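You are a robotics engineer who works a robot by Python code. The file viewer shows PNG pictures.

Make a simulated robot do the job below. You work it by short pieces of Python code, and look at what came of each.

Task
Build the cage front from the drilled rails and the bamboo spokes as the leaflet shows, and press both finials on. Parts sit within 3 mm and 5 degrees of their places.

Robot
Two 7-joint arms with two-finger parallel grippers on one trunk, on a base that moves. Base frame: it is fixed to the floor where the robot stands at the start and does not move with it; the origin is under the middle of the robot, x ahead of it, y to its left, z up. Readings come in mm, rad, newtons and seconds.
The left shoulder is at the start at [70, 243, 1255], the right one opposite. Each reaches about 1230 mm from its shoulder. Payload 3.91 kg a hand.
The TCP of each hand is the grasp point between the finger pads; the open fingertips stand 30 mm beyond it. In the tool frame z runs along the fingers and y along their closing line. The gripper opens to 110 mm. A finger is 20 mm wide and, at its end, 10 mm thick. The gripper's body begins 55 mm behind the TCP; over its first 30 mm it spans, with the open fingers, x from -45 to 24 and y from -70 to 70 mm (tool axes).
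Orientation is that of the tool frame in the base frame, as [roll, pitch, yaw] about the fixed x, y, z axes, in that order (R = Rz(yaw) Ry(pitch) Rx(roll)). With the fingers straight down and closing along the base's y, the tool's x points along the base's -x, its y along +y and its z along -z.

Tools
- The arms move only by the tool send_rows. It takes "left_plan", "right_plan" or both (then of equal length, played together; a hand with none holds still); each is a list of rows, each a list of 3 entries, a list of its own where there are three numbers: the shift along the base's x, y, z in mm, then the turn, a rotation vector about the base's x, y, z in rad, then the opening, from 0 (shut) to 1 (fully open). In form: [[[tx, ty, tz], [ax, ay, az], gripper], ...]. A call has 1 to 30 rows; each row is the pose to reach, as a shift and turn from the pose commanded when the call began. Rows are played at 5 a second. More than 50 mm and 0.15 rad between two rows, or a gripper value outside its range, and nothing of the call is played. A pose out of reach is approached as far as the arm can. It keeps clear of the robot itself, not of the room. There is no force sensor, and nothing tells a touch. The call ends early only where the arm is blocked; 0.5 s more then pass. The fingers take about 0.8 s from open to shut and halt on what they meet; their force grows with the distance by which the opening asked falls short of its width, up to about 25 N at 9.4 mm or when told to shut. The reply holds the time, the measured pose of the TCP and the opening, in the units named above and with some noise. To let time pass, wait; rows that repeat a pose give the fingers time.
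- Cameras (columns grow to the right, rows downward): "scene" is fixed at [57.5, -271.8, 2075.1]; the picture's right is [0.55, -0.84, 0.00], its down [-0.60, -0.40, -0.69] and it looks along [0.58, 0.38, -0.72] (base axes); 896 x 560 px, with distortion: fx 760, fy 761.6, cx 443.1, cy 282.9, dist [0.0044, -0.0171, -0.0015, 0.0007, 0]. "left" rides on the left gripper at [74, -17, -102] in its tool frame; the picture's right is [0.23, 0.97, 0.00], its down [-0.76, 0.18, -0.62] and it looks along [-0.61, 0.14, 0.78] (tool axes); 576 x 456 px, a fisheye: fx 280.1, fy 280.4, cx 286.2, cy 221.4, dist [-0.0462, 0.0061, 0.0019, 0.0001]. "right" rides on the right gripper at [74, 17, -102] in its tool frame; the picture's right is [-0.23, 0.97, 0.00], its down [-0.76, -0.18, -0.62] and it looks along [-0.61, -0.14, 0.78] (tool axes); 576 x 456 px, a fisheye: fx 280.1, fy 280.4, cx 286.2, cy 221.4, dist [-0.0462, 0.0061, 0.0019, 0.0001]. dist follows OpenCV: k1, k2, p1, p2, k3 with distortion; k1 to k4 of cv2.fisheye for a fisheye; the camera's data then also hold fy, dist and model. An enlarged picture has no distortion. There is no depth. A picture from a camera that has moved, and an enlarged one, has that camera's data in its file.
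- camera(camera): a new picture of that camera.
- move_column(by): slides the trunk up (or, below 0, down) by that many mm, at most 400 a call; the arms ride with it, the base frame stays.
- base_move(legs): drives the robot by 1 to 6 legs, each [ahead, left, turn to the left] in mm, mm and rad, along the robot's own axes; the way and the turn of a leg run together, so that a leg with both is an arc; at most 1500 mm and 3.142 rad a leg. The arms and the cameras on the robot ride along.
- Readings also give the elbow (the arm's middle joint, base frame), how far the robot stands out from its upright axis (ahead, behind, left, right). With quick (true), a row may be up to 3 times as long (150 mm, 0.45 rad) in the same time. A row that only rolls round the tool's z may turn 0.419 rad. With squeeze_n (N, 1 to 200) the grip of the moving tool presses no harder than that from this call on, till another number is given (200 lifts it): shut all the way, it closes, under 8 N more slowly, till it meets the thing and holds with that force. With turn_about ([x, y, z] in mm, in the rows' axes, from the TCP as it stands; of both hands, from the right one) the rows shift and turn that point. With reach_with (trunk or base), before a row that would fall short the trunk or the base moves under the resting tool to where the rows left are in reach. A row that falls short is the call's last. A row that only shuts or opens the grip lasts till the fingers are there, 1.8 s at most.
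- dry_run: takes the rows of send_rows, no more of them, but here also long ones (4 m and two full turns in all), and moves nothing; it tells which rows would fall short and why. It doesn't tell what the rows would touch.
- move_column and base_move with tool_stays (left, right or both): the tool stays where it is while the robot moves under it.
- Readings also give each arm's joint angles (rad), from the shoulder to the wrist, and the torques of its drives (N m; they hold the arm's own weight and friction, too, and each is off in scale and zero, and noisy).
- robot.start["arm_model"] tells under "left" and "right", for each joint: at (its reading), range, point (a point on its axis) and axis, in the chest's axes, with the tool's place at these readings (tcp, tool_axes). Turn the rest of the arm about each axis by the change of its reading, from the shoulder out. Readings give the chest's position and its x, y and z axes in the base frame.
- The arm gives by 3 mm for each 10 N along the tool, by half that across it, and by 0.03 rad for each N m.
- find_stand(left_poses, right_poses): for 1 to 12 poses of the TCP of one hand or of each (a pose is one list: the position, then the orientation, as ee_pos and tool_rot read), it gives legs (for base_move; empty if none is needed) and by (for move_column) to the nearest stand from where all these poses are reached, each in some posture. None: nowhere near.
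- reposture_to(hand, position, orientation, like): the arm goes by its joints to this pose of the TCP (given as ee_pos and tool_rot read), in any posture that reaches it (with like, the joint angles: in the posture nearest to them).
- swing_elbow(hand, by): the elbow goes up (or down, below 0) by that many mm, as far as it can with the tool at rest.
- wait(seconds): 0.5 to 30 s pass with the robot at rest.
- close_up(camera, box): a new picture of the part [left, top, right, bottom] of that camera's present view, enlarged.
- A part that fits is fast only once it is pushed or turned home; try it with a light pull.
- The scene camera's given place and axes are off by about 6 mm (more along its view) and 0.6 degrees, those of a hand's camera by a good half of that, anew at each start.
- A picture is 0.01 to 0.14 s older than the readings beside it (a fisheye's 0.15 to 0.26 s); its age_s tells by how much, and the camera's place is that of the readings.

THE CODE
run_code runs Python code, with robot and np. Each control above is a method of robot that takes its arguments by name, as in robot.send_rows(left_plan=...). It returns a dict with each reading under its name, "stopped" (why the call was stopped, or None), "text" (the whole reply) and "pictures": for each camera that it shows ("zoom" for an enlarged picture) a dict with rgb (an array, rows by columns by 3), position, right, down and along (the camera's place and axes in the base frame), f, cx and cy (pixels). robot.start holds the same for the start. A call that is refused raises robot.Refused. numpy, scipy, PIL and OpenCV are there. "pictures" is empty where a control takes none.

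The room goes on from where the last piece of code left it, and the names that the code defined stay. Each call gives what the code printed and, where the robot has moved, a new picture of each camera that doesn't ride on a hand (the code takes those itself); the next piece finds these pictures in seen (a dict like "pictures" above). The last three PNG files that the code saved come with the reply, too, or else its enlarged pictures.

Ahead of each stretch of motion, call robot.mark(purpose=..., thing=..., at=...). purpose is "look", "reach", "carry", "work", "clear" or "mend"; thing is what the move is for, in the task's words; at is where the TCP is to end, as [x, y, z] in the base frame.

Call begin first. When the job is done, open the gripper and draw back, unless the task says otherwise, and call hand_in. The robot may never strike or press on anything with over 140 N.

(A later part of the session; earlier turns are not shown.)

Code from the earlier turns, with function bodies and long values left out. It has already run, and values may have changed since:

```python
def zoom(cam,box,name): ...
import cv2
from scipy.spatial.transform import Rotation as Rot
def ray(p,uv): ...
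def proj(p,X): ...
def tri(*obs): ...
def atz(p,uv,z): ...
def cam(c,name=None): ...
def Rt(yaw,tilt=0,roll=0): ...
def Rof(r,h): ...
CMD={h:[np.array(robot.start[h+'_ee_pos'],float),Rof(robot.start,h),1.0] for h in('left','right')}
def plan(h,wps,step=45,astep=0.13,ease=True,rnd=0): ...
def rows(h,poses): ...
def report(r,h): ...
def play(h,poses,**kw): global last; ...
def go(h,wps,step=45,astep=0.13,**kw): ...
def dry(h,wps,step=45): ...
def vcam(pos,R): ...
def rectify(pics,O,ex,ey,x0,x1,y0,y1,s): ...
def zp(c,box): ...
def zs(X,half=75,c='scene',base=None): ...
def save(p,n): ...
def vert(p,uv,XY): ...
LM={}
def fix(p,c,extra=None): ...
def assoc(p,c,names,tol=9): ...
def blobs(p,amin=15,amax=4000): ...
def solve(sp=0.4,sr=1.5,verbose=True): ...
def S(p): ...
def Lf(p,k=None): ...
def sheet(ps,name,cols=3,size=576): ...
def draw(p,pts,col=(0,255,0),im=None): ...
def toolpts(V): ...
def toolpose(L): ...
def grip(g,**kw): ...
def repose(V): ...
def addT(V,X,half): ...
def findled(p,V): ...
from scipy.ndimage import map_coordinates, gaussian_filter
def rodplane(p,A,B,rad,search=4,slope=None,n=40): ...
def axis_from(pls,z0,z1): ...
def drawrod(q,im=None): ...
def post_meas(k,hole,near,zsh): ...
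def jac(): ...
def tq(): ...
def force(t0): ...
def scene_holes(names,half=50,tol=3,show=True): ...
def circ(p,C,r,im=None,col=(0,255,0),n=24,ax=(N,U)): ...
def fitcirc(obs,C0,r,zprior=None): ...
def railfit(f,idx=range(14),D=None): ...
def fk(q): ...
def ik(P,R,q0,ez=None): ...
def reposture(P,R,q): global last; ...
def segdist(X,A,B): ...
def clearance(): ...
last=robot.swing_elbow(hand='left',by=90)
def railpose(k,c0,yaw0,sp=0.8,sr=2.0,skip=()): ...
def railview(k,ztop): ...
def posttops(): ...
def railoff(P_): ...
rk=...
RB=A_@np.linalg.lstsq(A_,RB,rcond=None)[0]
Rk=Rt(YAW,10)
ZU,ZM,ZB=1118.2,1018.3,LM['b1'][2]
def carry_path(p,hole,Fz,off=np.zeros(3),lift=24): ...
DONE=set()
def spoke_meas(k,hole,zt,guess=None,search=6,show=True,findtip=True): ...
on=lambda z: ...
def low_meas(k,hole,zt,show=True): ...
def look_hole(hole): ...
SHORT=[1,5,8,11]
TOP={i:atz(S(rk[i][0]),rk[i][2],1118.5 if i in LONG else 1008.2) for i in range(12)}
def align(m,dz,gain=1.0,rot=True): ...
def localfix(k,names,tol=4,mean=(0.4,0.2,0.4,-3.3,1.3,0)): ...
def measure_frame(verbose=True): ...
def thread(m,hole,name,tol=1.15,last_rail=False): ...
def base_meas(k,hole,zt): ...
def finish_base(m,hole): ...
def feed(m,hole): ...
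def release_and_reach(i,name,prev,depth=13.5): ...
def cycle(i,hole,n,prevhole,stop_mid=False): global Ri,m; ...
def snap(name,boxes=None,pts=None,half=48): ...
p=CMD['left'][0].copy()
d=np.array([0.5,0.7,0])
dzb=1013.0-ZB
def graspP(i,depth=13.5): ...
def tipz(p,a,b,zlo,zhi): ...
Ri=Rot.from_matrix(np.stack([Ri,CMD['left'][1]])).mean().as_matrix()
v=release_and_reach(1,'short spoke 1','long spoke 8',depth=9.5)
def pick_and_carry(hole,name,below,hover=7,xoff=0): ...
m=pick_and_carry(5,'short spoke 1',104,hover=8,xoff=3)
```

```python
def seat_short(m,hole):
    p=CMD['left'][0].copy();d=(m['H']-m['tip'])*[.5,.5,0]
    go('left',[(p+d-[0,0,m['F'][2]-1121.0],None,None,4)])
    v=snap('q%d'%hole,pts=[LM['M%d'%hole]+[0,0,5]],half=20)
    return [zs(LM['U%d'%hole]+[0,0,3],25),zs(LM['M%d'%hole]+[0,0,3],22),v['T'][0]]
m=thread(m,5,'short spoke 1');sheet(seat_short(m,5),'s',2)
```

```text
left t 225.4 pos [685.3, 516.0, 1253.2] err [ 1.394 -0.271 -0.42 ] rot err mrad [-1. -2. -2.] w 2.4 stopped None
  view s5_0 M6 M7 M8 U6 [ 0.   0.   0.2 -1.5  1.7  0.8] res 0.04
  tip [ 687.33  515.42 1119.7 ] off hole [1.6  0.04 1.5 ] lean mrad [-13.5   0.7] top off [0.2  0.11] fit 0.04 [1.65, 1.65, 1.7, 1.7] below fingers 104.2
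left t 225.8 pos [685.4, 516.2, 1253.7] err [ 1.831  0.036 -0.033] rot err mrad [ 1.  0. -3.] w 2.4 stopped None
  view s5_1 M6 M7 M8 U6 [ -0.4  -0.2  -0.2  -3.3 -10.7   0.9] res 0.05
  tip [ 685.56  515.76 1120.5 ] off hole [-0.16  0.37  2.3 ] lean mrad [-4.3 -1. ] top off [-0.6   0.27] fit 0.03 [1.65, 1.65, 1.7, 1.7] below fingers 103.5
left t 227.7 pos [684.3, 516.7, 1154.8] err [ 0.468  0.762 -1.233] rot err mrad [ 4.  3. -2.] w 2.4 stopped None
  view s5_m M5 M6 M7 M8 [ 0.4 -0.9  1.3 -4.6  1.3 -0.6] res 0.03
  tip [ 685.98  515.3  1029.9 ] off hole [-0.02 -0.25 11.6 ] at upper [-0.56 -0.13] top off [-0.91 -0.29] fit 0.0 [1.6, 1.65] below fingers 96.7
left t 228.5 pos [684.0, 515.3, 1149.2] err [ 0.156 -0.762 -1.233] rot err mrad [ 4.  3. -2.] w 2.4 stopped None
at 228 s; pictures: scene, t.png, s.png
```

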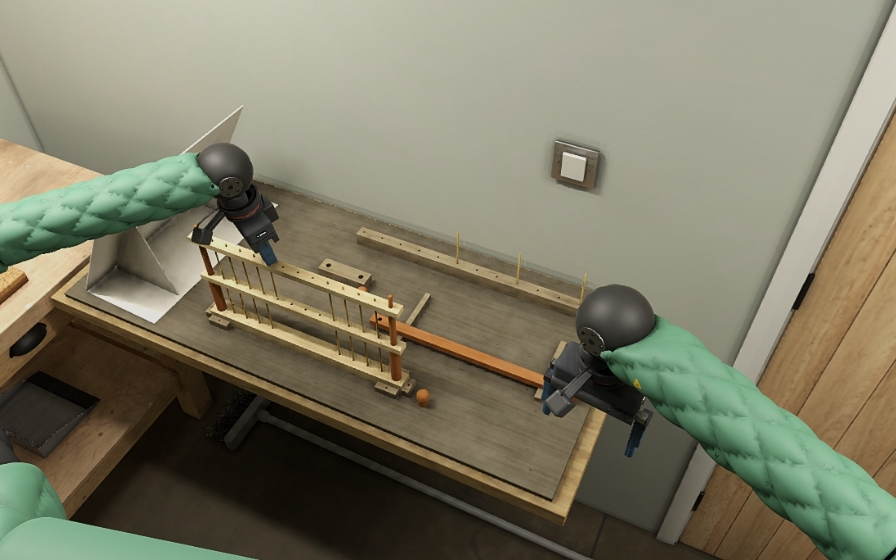

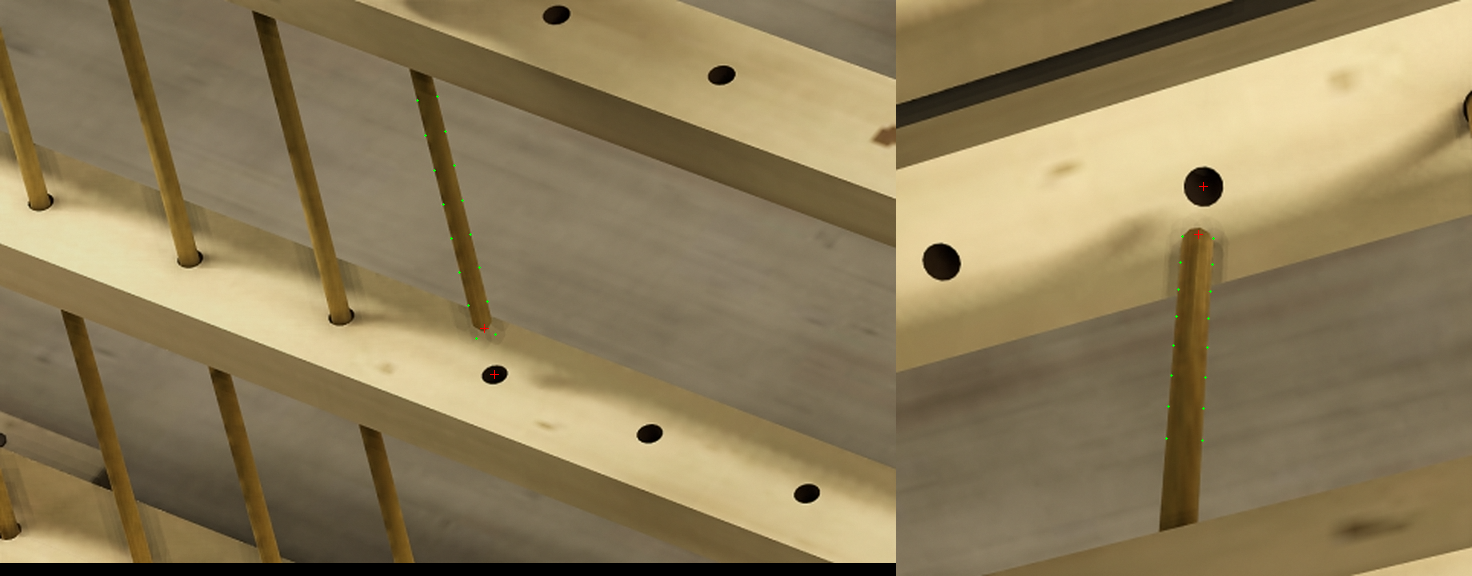

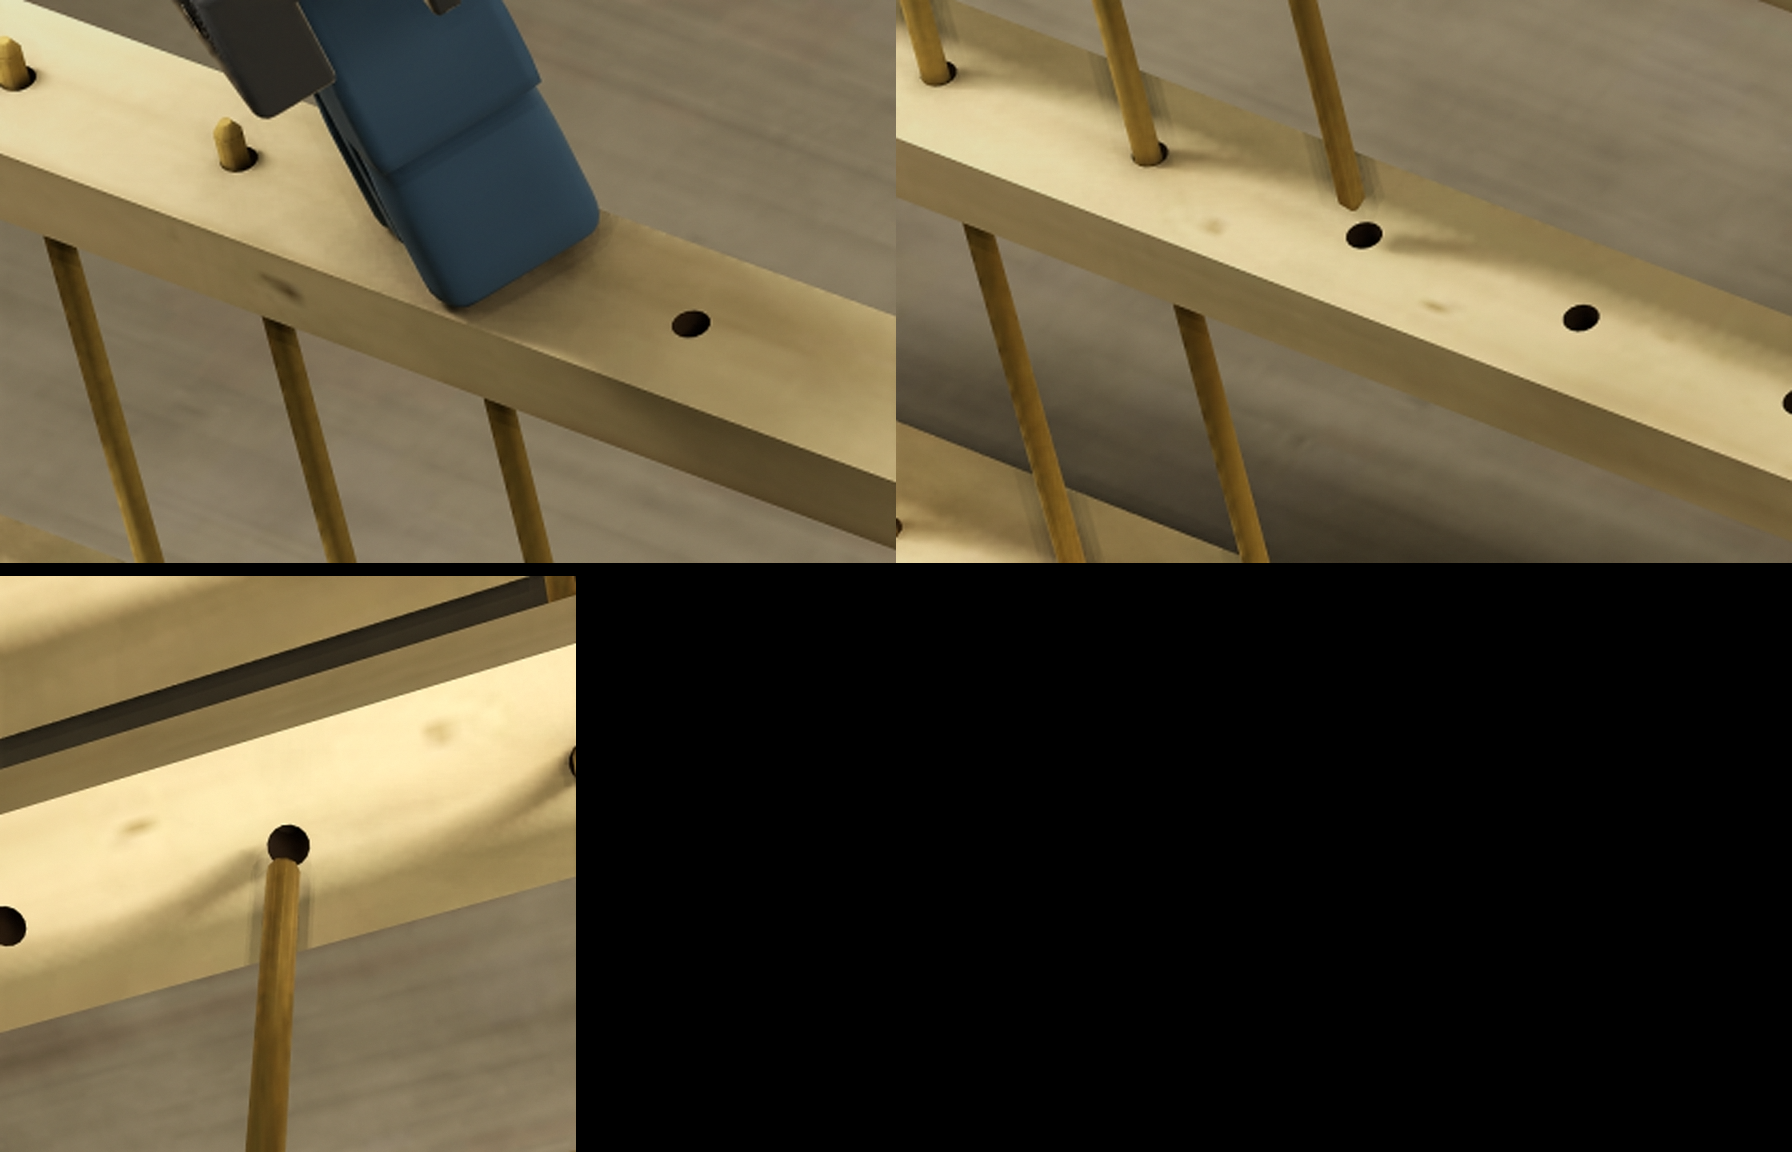

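```python
m=low_meas('s5_r',5,ZM+5,show=False)
off=np.linalg.norm((m['tip']-m['H'])[:2])
if off<0.8:
    robot.mark(purpose='clear',thing='short spoke 1',at=(CMD['left'][0]+[0,0,40]).tolist());grip(0.1)
    v=snap('q5r',pts=[LM['M5']+[0,0,5],LM['U5']+[0,0,5]],half=24)
    sheet([zs(LM['M5']+[0,0,3],22)]+v['T'],'s',2)
```

```text
view s5_r M6 M7 M8 [ 0.   0.5  0.9 -3.6  1.5 -0.1] res 0.02
  tip [ 685.    515.35 1024.1 ] off hole [-1.01 -0.2   5.8 ] at upper [-1.45  0.12] top off [-1.75 -0.04] fit 0.0 [1.6, 1.65] below fingers 96.4
at 228 s; pictures: 925_zoom.png, 926_zoom.png, 927_zoom.png
```

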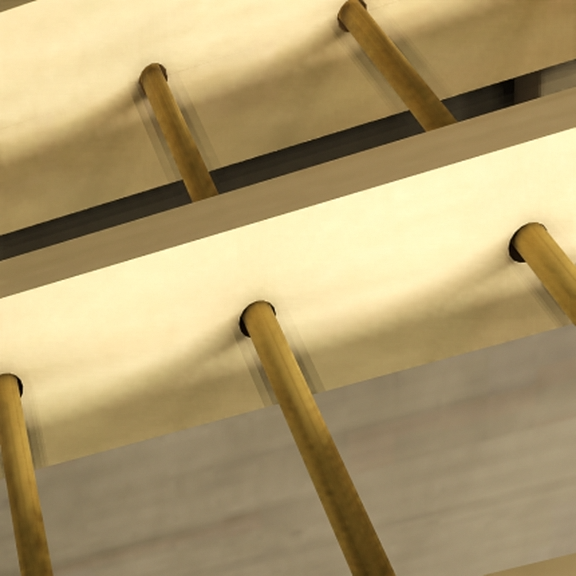

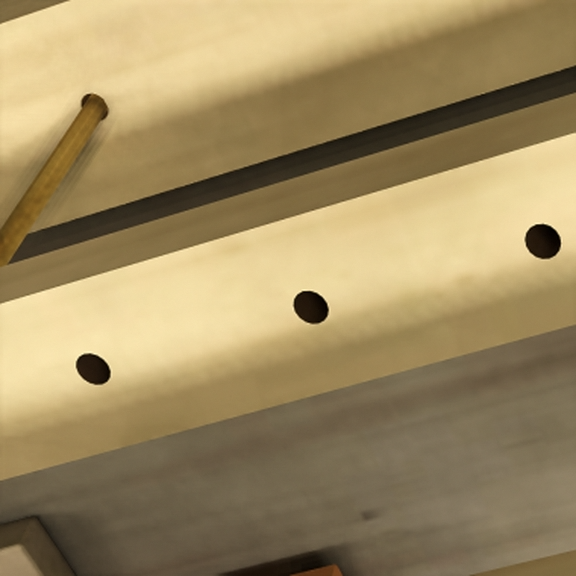

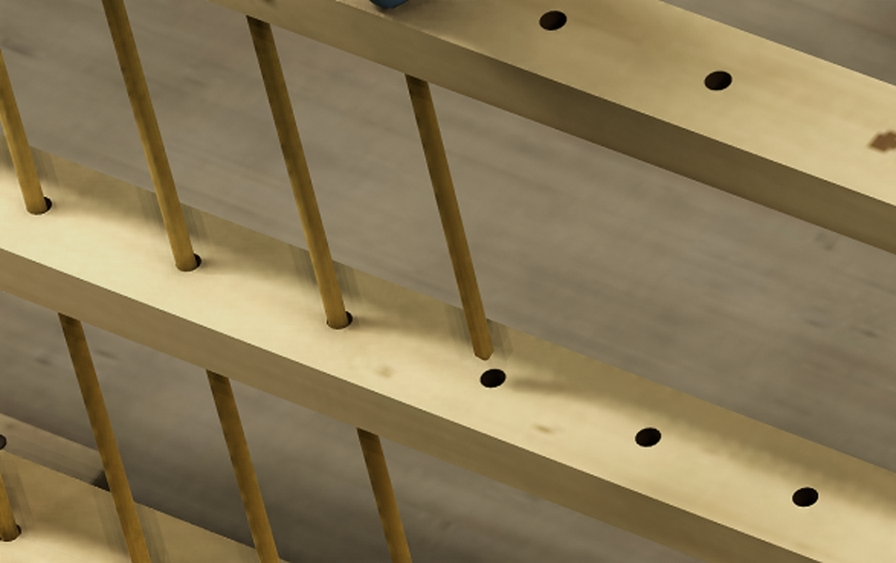

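```python
keep={n:LM[n].copy() for n in LM}
measure_frame();m=low_meas('s5_r',5,ZM+5,show=False)
LM.update(keep)
p=CMD['left'][0].copy();go('left',[(p+[1.0,0,0.3],None,None,3)])
measure_frame();m=low_meas('s5_r2',5,ZM+5)
```

```text
U 2 holes, moved [-1.11 -0.12] spread 0.01
  M 4 holes, moved [-0.37  0.01] spread 0.03
  view s5_r M6 M7 M8 [-0.3  0.5  0.8 -3.6  1.7 -0.3] res 0.02
  tip [ 685.02  515.27 1024.3 ] off hole [-0.62 -0.28  6.  ] at upper [-0.5  0.2] top off [-1.54 -0.08] fit 0.0 [1.6, 1.65] below fingers 96.2
left t 228.9 pos [685.2, 517.6, 1150.6] err [ 0.356  1.538 -0.133] rot err mrad [ 2.  4. -2.] w 2.4 stopped None
  U 2 holes, moved [-0.08  0.5 ] spread 0.03
  M 4 holes, moved [0.15 0.29] spread 0.04
  view s5_r2 M5 M6 M7 M8 [-0.8 -0.8  0.  -3.5  2.2  1.4] res 0.54
  tip [ 685.87  516.   1025.7 ] off hole [-0.29  0.16  7.4 ] at upper [-0.66  0.3 ] top off [-1.2   0.36] fit 0.0 [1.6, 1.65] below fingers 95.4
at 229 s; pictures: scene, t.png
```

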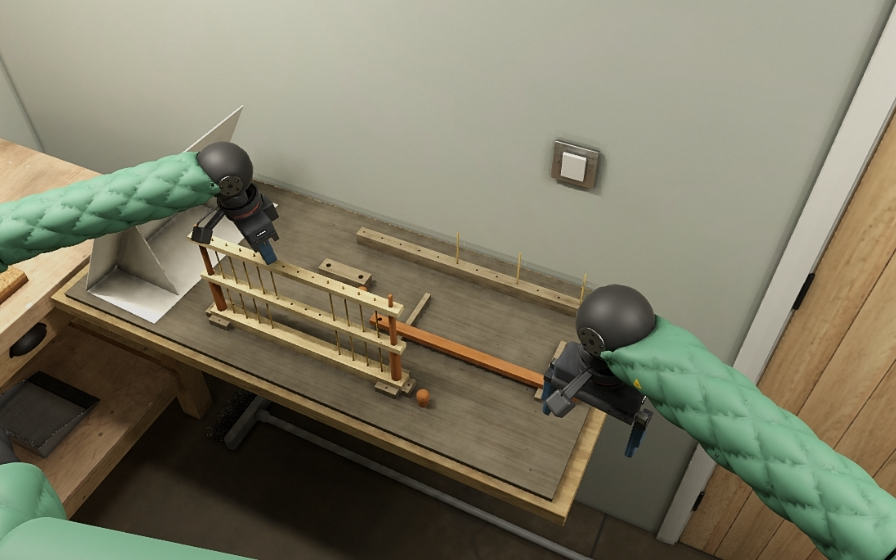

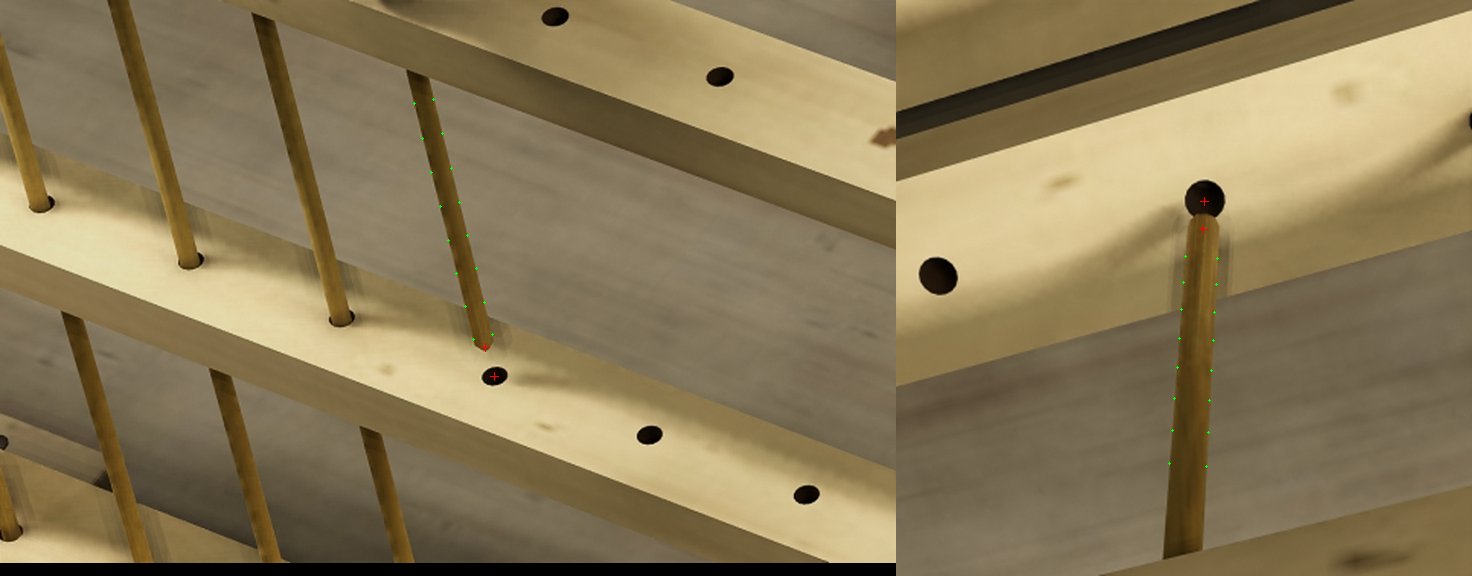

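```python
def letgo(hole,name):
    robot.mark(purpose='clear',thing=name,at=(CMD['left'][0]+[0,0,40]).tolist());grip(0.1)
    v=snap('q%dr'%hole,pts=[LM['M%d'%hole]+[0,0,5],LM['U%d'%hole]+[0,0,5]],half=24)
    sheet([zs(LM['M%d'%hole]+[0,0,3],22)]+v['T'],'s',2)
letgo(5,'short spoke 1')
```

```text
left t 229.7 pos [684.2, 516.7, 1151.7] err [-0.644  0.638  0.967] rot err mrad [-1.  7. -4.] w 13.8 stopped None
at 230 s; pictures: scene, s.png
```

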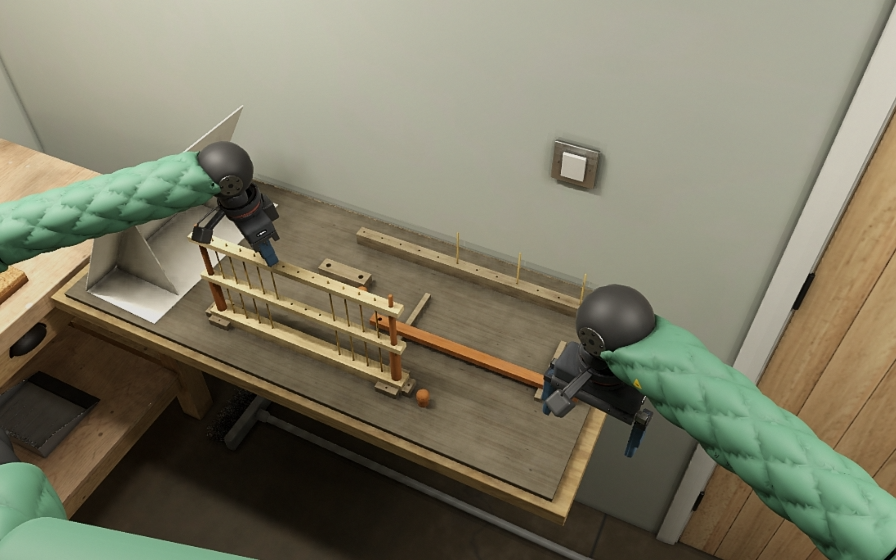

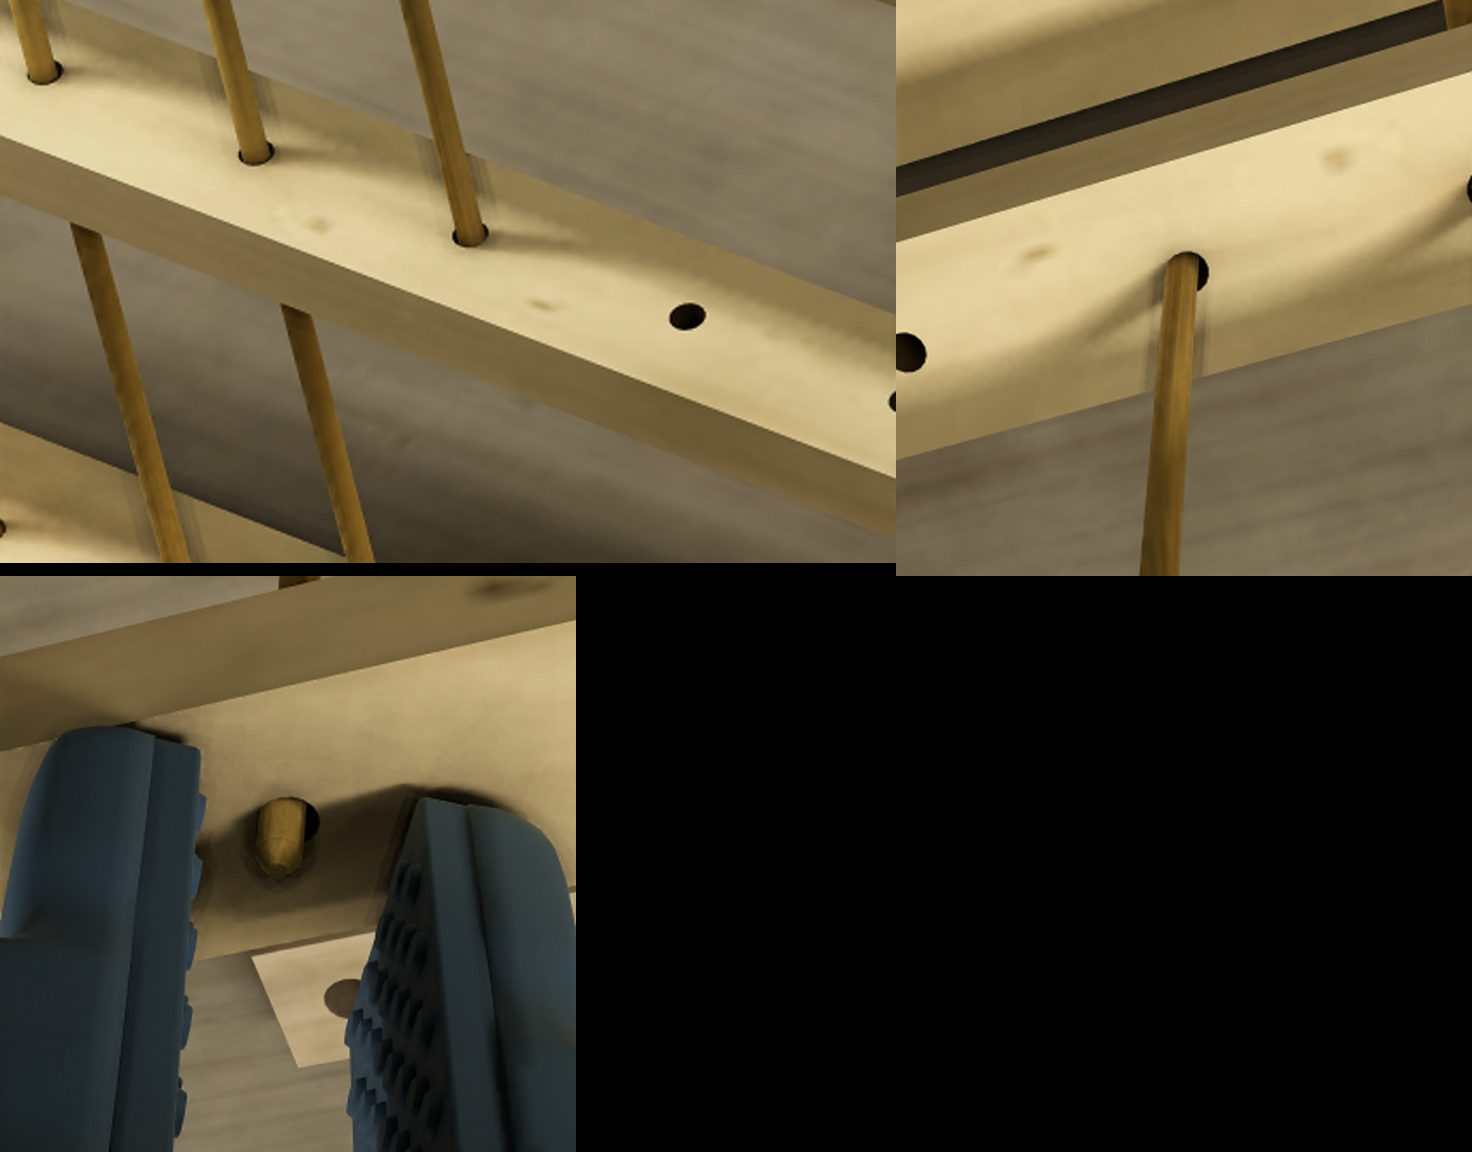

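```python
DONE.add(5);Ri=CMD['left'][1].copy();EXTRA=['M7','U7']
v=release_and_reach(5,'short spoke 2','short spoke 1',depth=9.5)
measure_frame();prev=look_hole(5)[0]
m=pick_and_carry(8,'short spoke 2',105,hover=7,xoff=3)
sheet([prev,v['T'][0]],'s',2)
```

```text
left t 233.7 pos [1032.8, 335.8, 1027.9] err [-0.676  0.042 -0.884] rot err mrad [-1. -3. -0.] w 21.4 stopped None
  elbow [531.4, 515.1, 1323.2] forearm axis to frame top 139
  U 2 holes, moved [-0.12 -0.48] spread 0.02
  M 3 holes, moved [-0.07 -0.24] spread 0.05
left t 235.1 pos [1032.8, 335.8, 1028.3] err [-0.676  0.042 -0.484] rot err mrad [-3.  2. -1.] w 2.2 stopped None
left t 239.4 pos [696.3, 424.8, 1260.4] err [0.662 0.591 0.688] rot err mrad [2. 1. 0.] w 2.5 stopped None
  view s8 M6 M7 M8 U6 U7 [-0.5 -0.4 -0.9 -2.3  0.7  1.5] res 0.06
  tip [ 697.37  423.66 1125.9 ] off hole [-0.54  0.32  7.7 ] lean mrad [ 5.  -4.1] top off [-0.02 -0.11] fit 0.02 [1.65, 1.65, 1.7, 1.7] below fingers 104.1
at 239 s; pictures: scene, t.png, s.png
```

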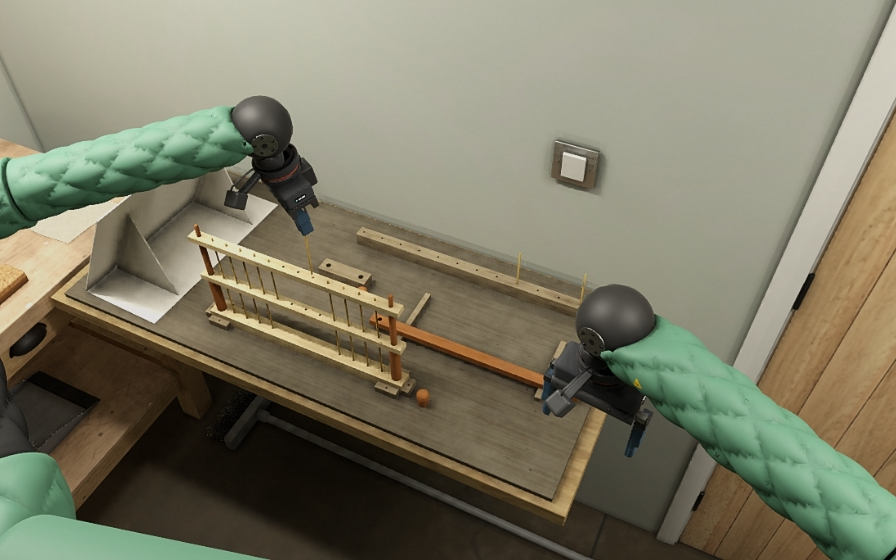

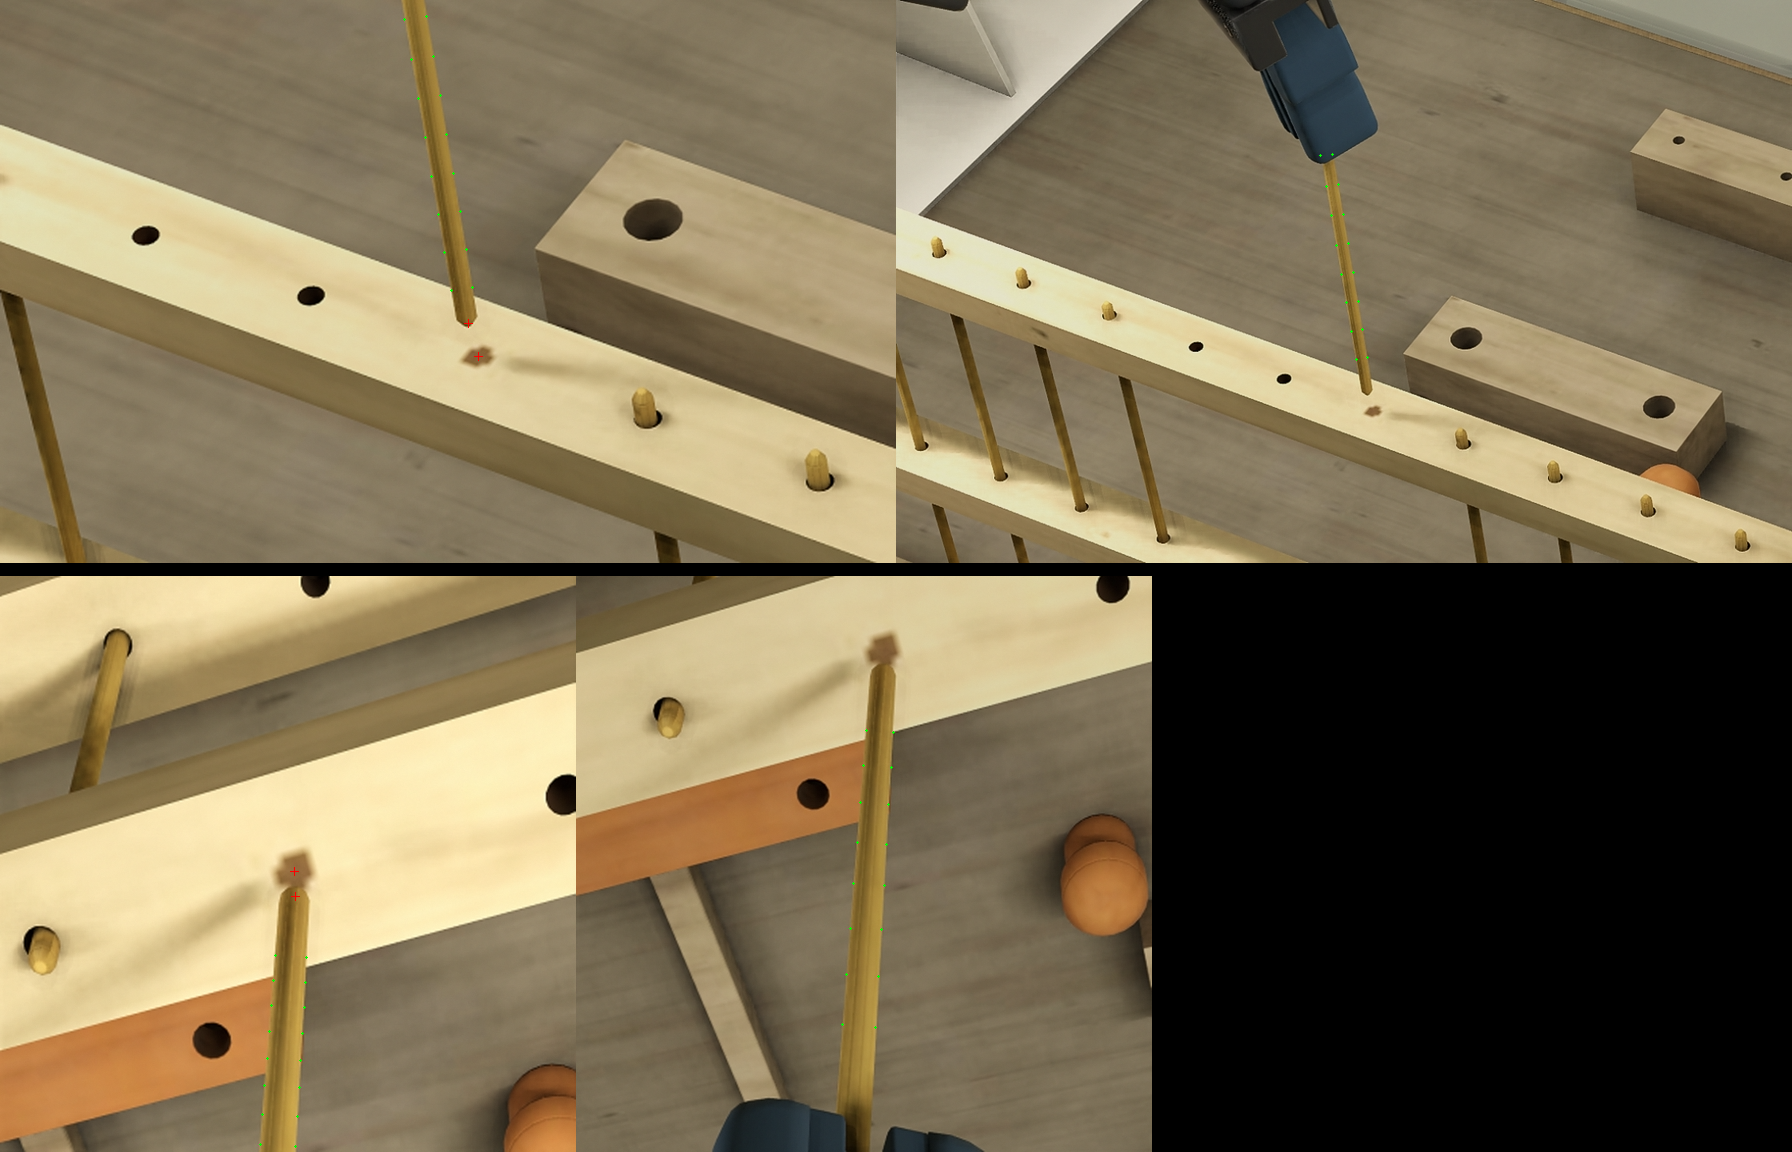

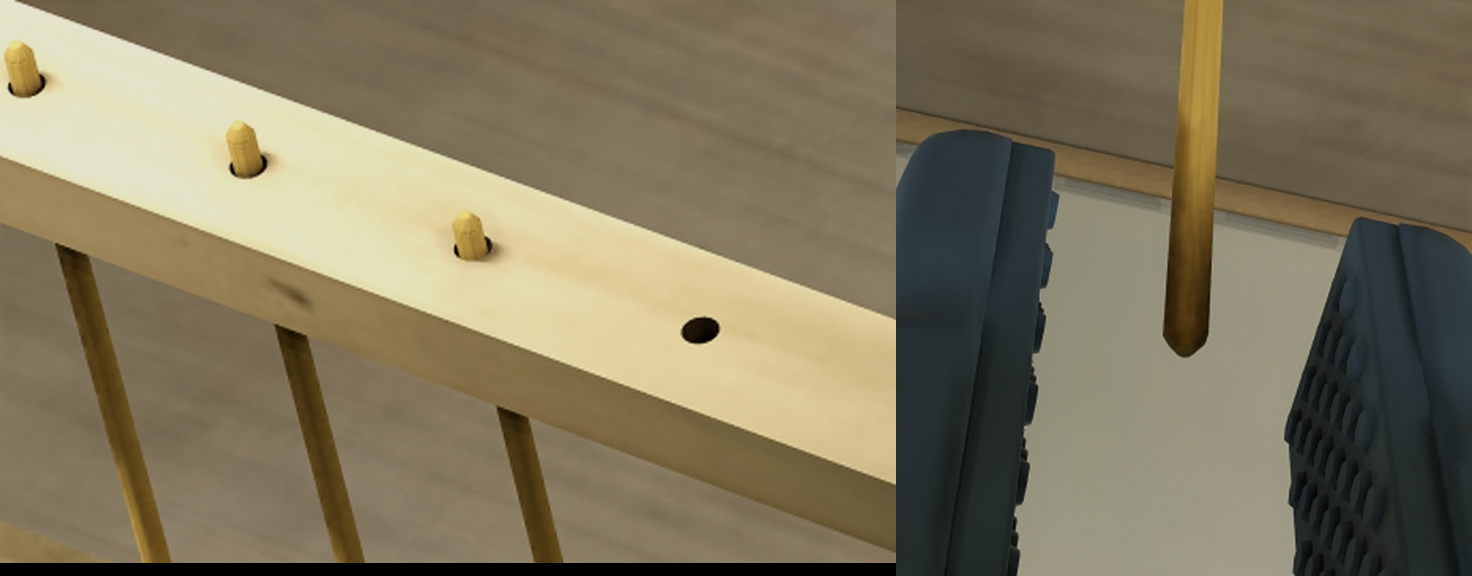

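```python
robot.mark(purpose='work',thing='short spoke 2',at=[*LM['U8'][:2].round(1).tolist(),1151])
t0=tq();P,R=align(m,2.2,gain=0.7);go('left',[(P,R,None,4)])
m=spoke_meas('s8_0',8,ZU+2.2,show=False)
if np.linalg.norm((m['tip']-m['H'])[:2])<1.1:
    p=CMD['left'][0].copy();d=(m['H']-m['tip'])*[.6,.6,0]
    go('left',[(p+d+[0,0,-1.5],None,None,3),(p+d+[0,0,-7.5],None,None,3)]);force(t0)
    v=snap('p8',pts=[LM['U8']+[0,0,5]],half=20)
    sheet([zs(LM['U8']+[0,0,3],22),v['T'][0]],'s',2)
```

```text
left t 240.1 pos [696.9, 424.3, 1253.9] err [ 0.883  0.314 -0.312] rot err mrad [2. 1. 0.] w 2.5 stopped None
  view s8_0 M6 M7 M8 U6 U7 [-0.2  0.3  1.9 -2.5  0.6  0.3] res 0.04
  tip [ 698.53  423.8  1121.1 ] off hole [0.61 0.46 2.9 ] lean mrad [ 6.3 -2.9] top off [1.26 0.17] fit 0.05 [1.65, 1.6, 1.7, 1.7] below fingers 105.2
left t 241.2 pos [695.3, 423.8, 1246.1] err [-0.351  0.093 -0.612] rot err mrad [2. 1. 0.] w 2.5 stopped None
  dtorque [ 0.18  1.39 -0.02  0.87  0.08  0.04  0.05] hand pushes with ~ [-0.5 -0.5 -0.2]
at 241 s; pictures: scene, s.png
```

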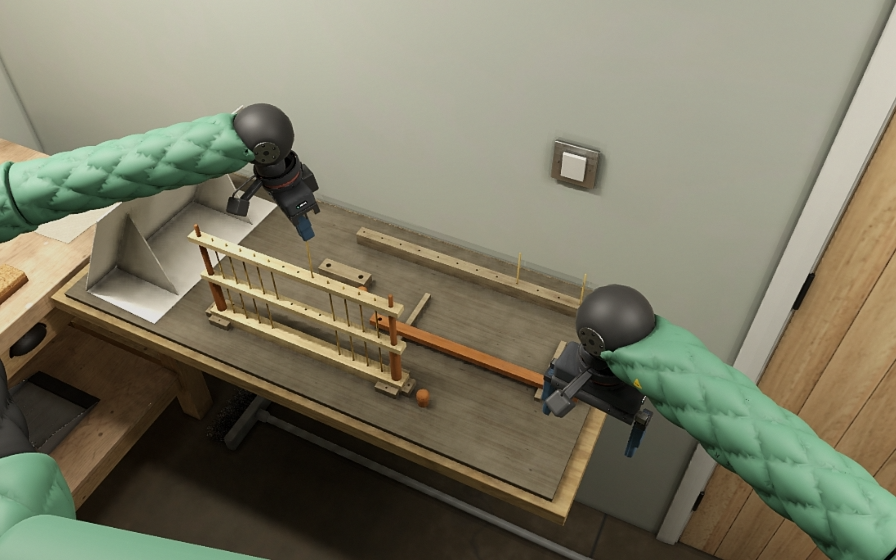

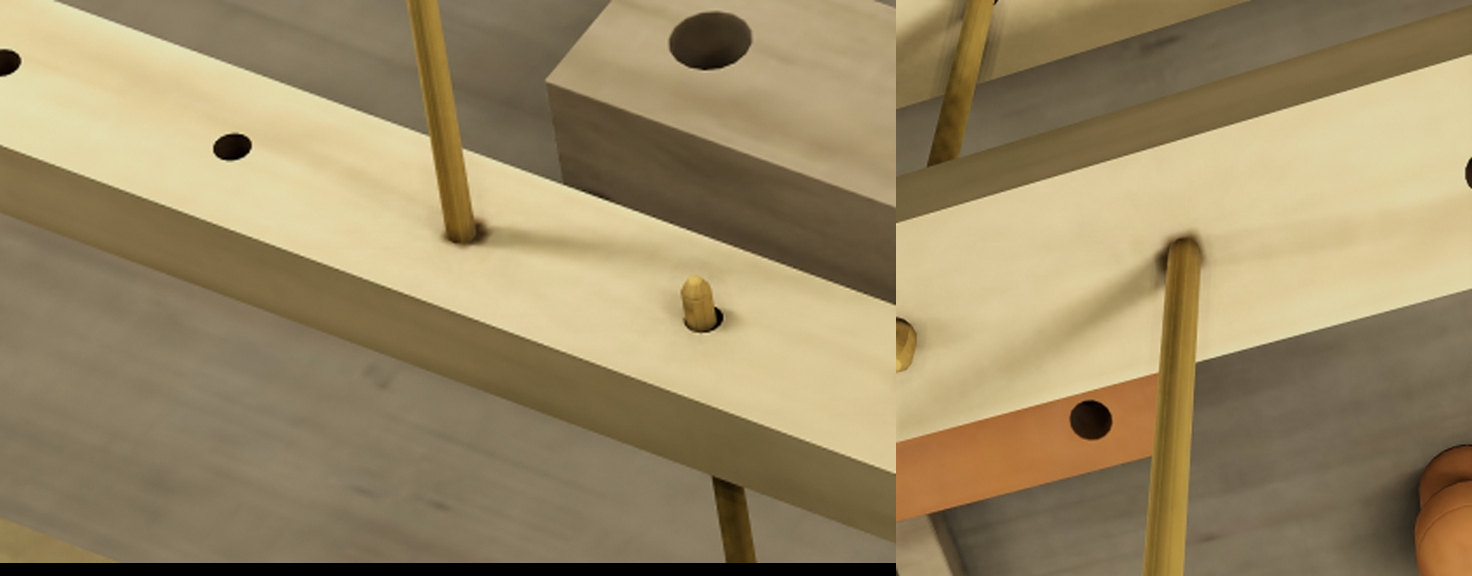

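```python
def mid_align(m,hole):
    for it in range(4):
        off=np.linalg.norm((m['tip']-m['H'])[:2])
        if off<1.0: break
        if it==3: raise RuntimeError('not aligned at middle rail')
        P,R=align(m,max(1.5,m['tip'][2]-ZM-0.7),gain=0.85);go('left',[(P,R,None,3)])
        m=low_meas('s%d_m%d'%(hole,it),hole,ZM+3)
    return m
p=CMD['left'][0].copy();dz=1113.3-ZM-4
go('left',[(p+[0,0,-10],None,None,8),(p+[-0.2,0,-dz+6],None,None,20),(p+[-0.2,0,-dz],None,None,8)])
m=mid_align(low_meas('s8_m',8,ZM+4),8);sheet(seat_short(m,8),'s',2)
```

```text
left t 242.9 pos [696.6, 424.1, 1154.3] err [ 1.149  0.393 -1.412] rot err mrad [2. 1. 0.] w 2.5 stopped None
  view s8_m M6 M7 U7 [ 0.7  0.6  1.4 -1.5  0.2  0.3] res 0.08
  tip [ 699.02  423.78 1021.7 ] off hole [0.54 0.24 3.4 ] at upper [1.49 0.36] top off [0.95 0.16] fit 0.0 [1.6, 1.7] below fingers 104.5
left t 243.8 pos [695.4, 423.6, 1150.5] err [ 0.221  0.015 -0.028] rot err mrad [2. 1. 0.] w 2.5 stopped None
at 244 s; pictures: scene, t.png, s.png
```

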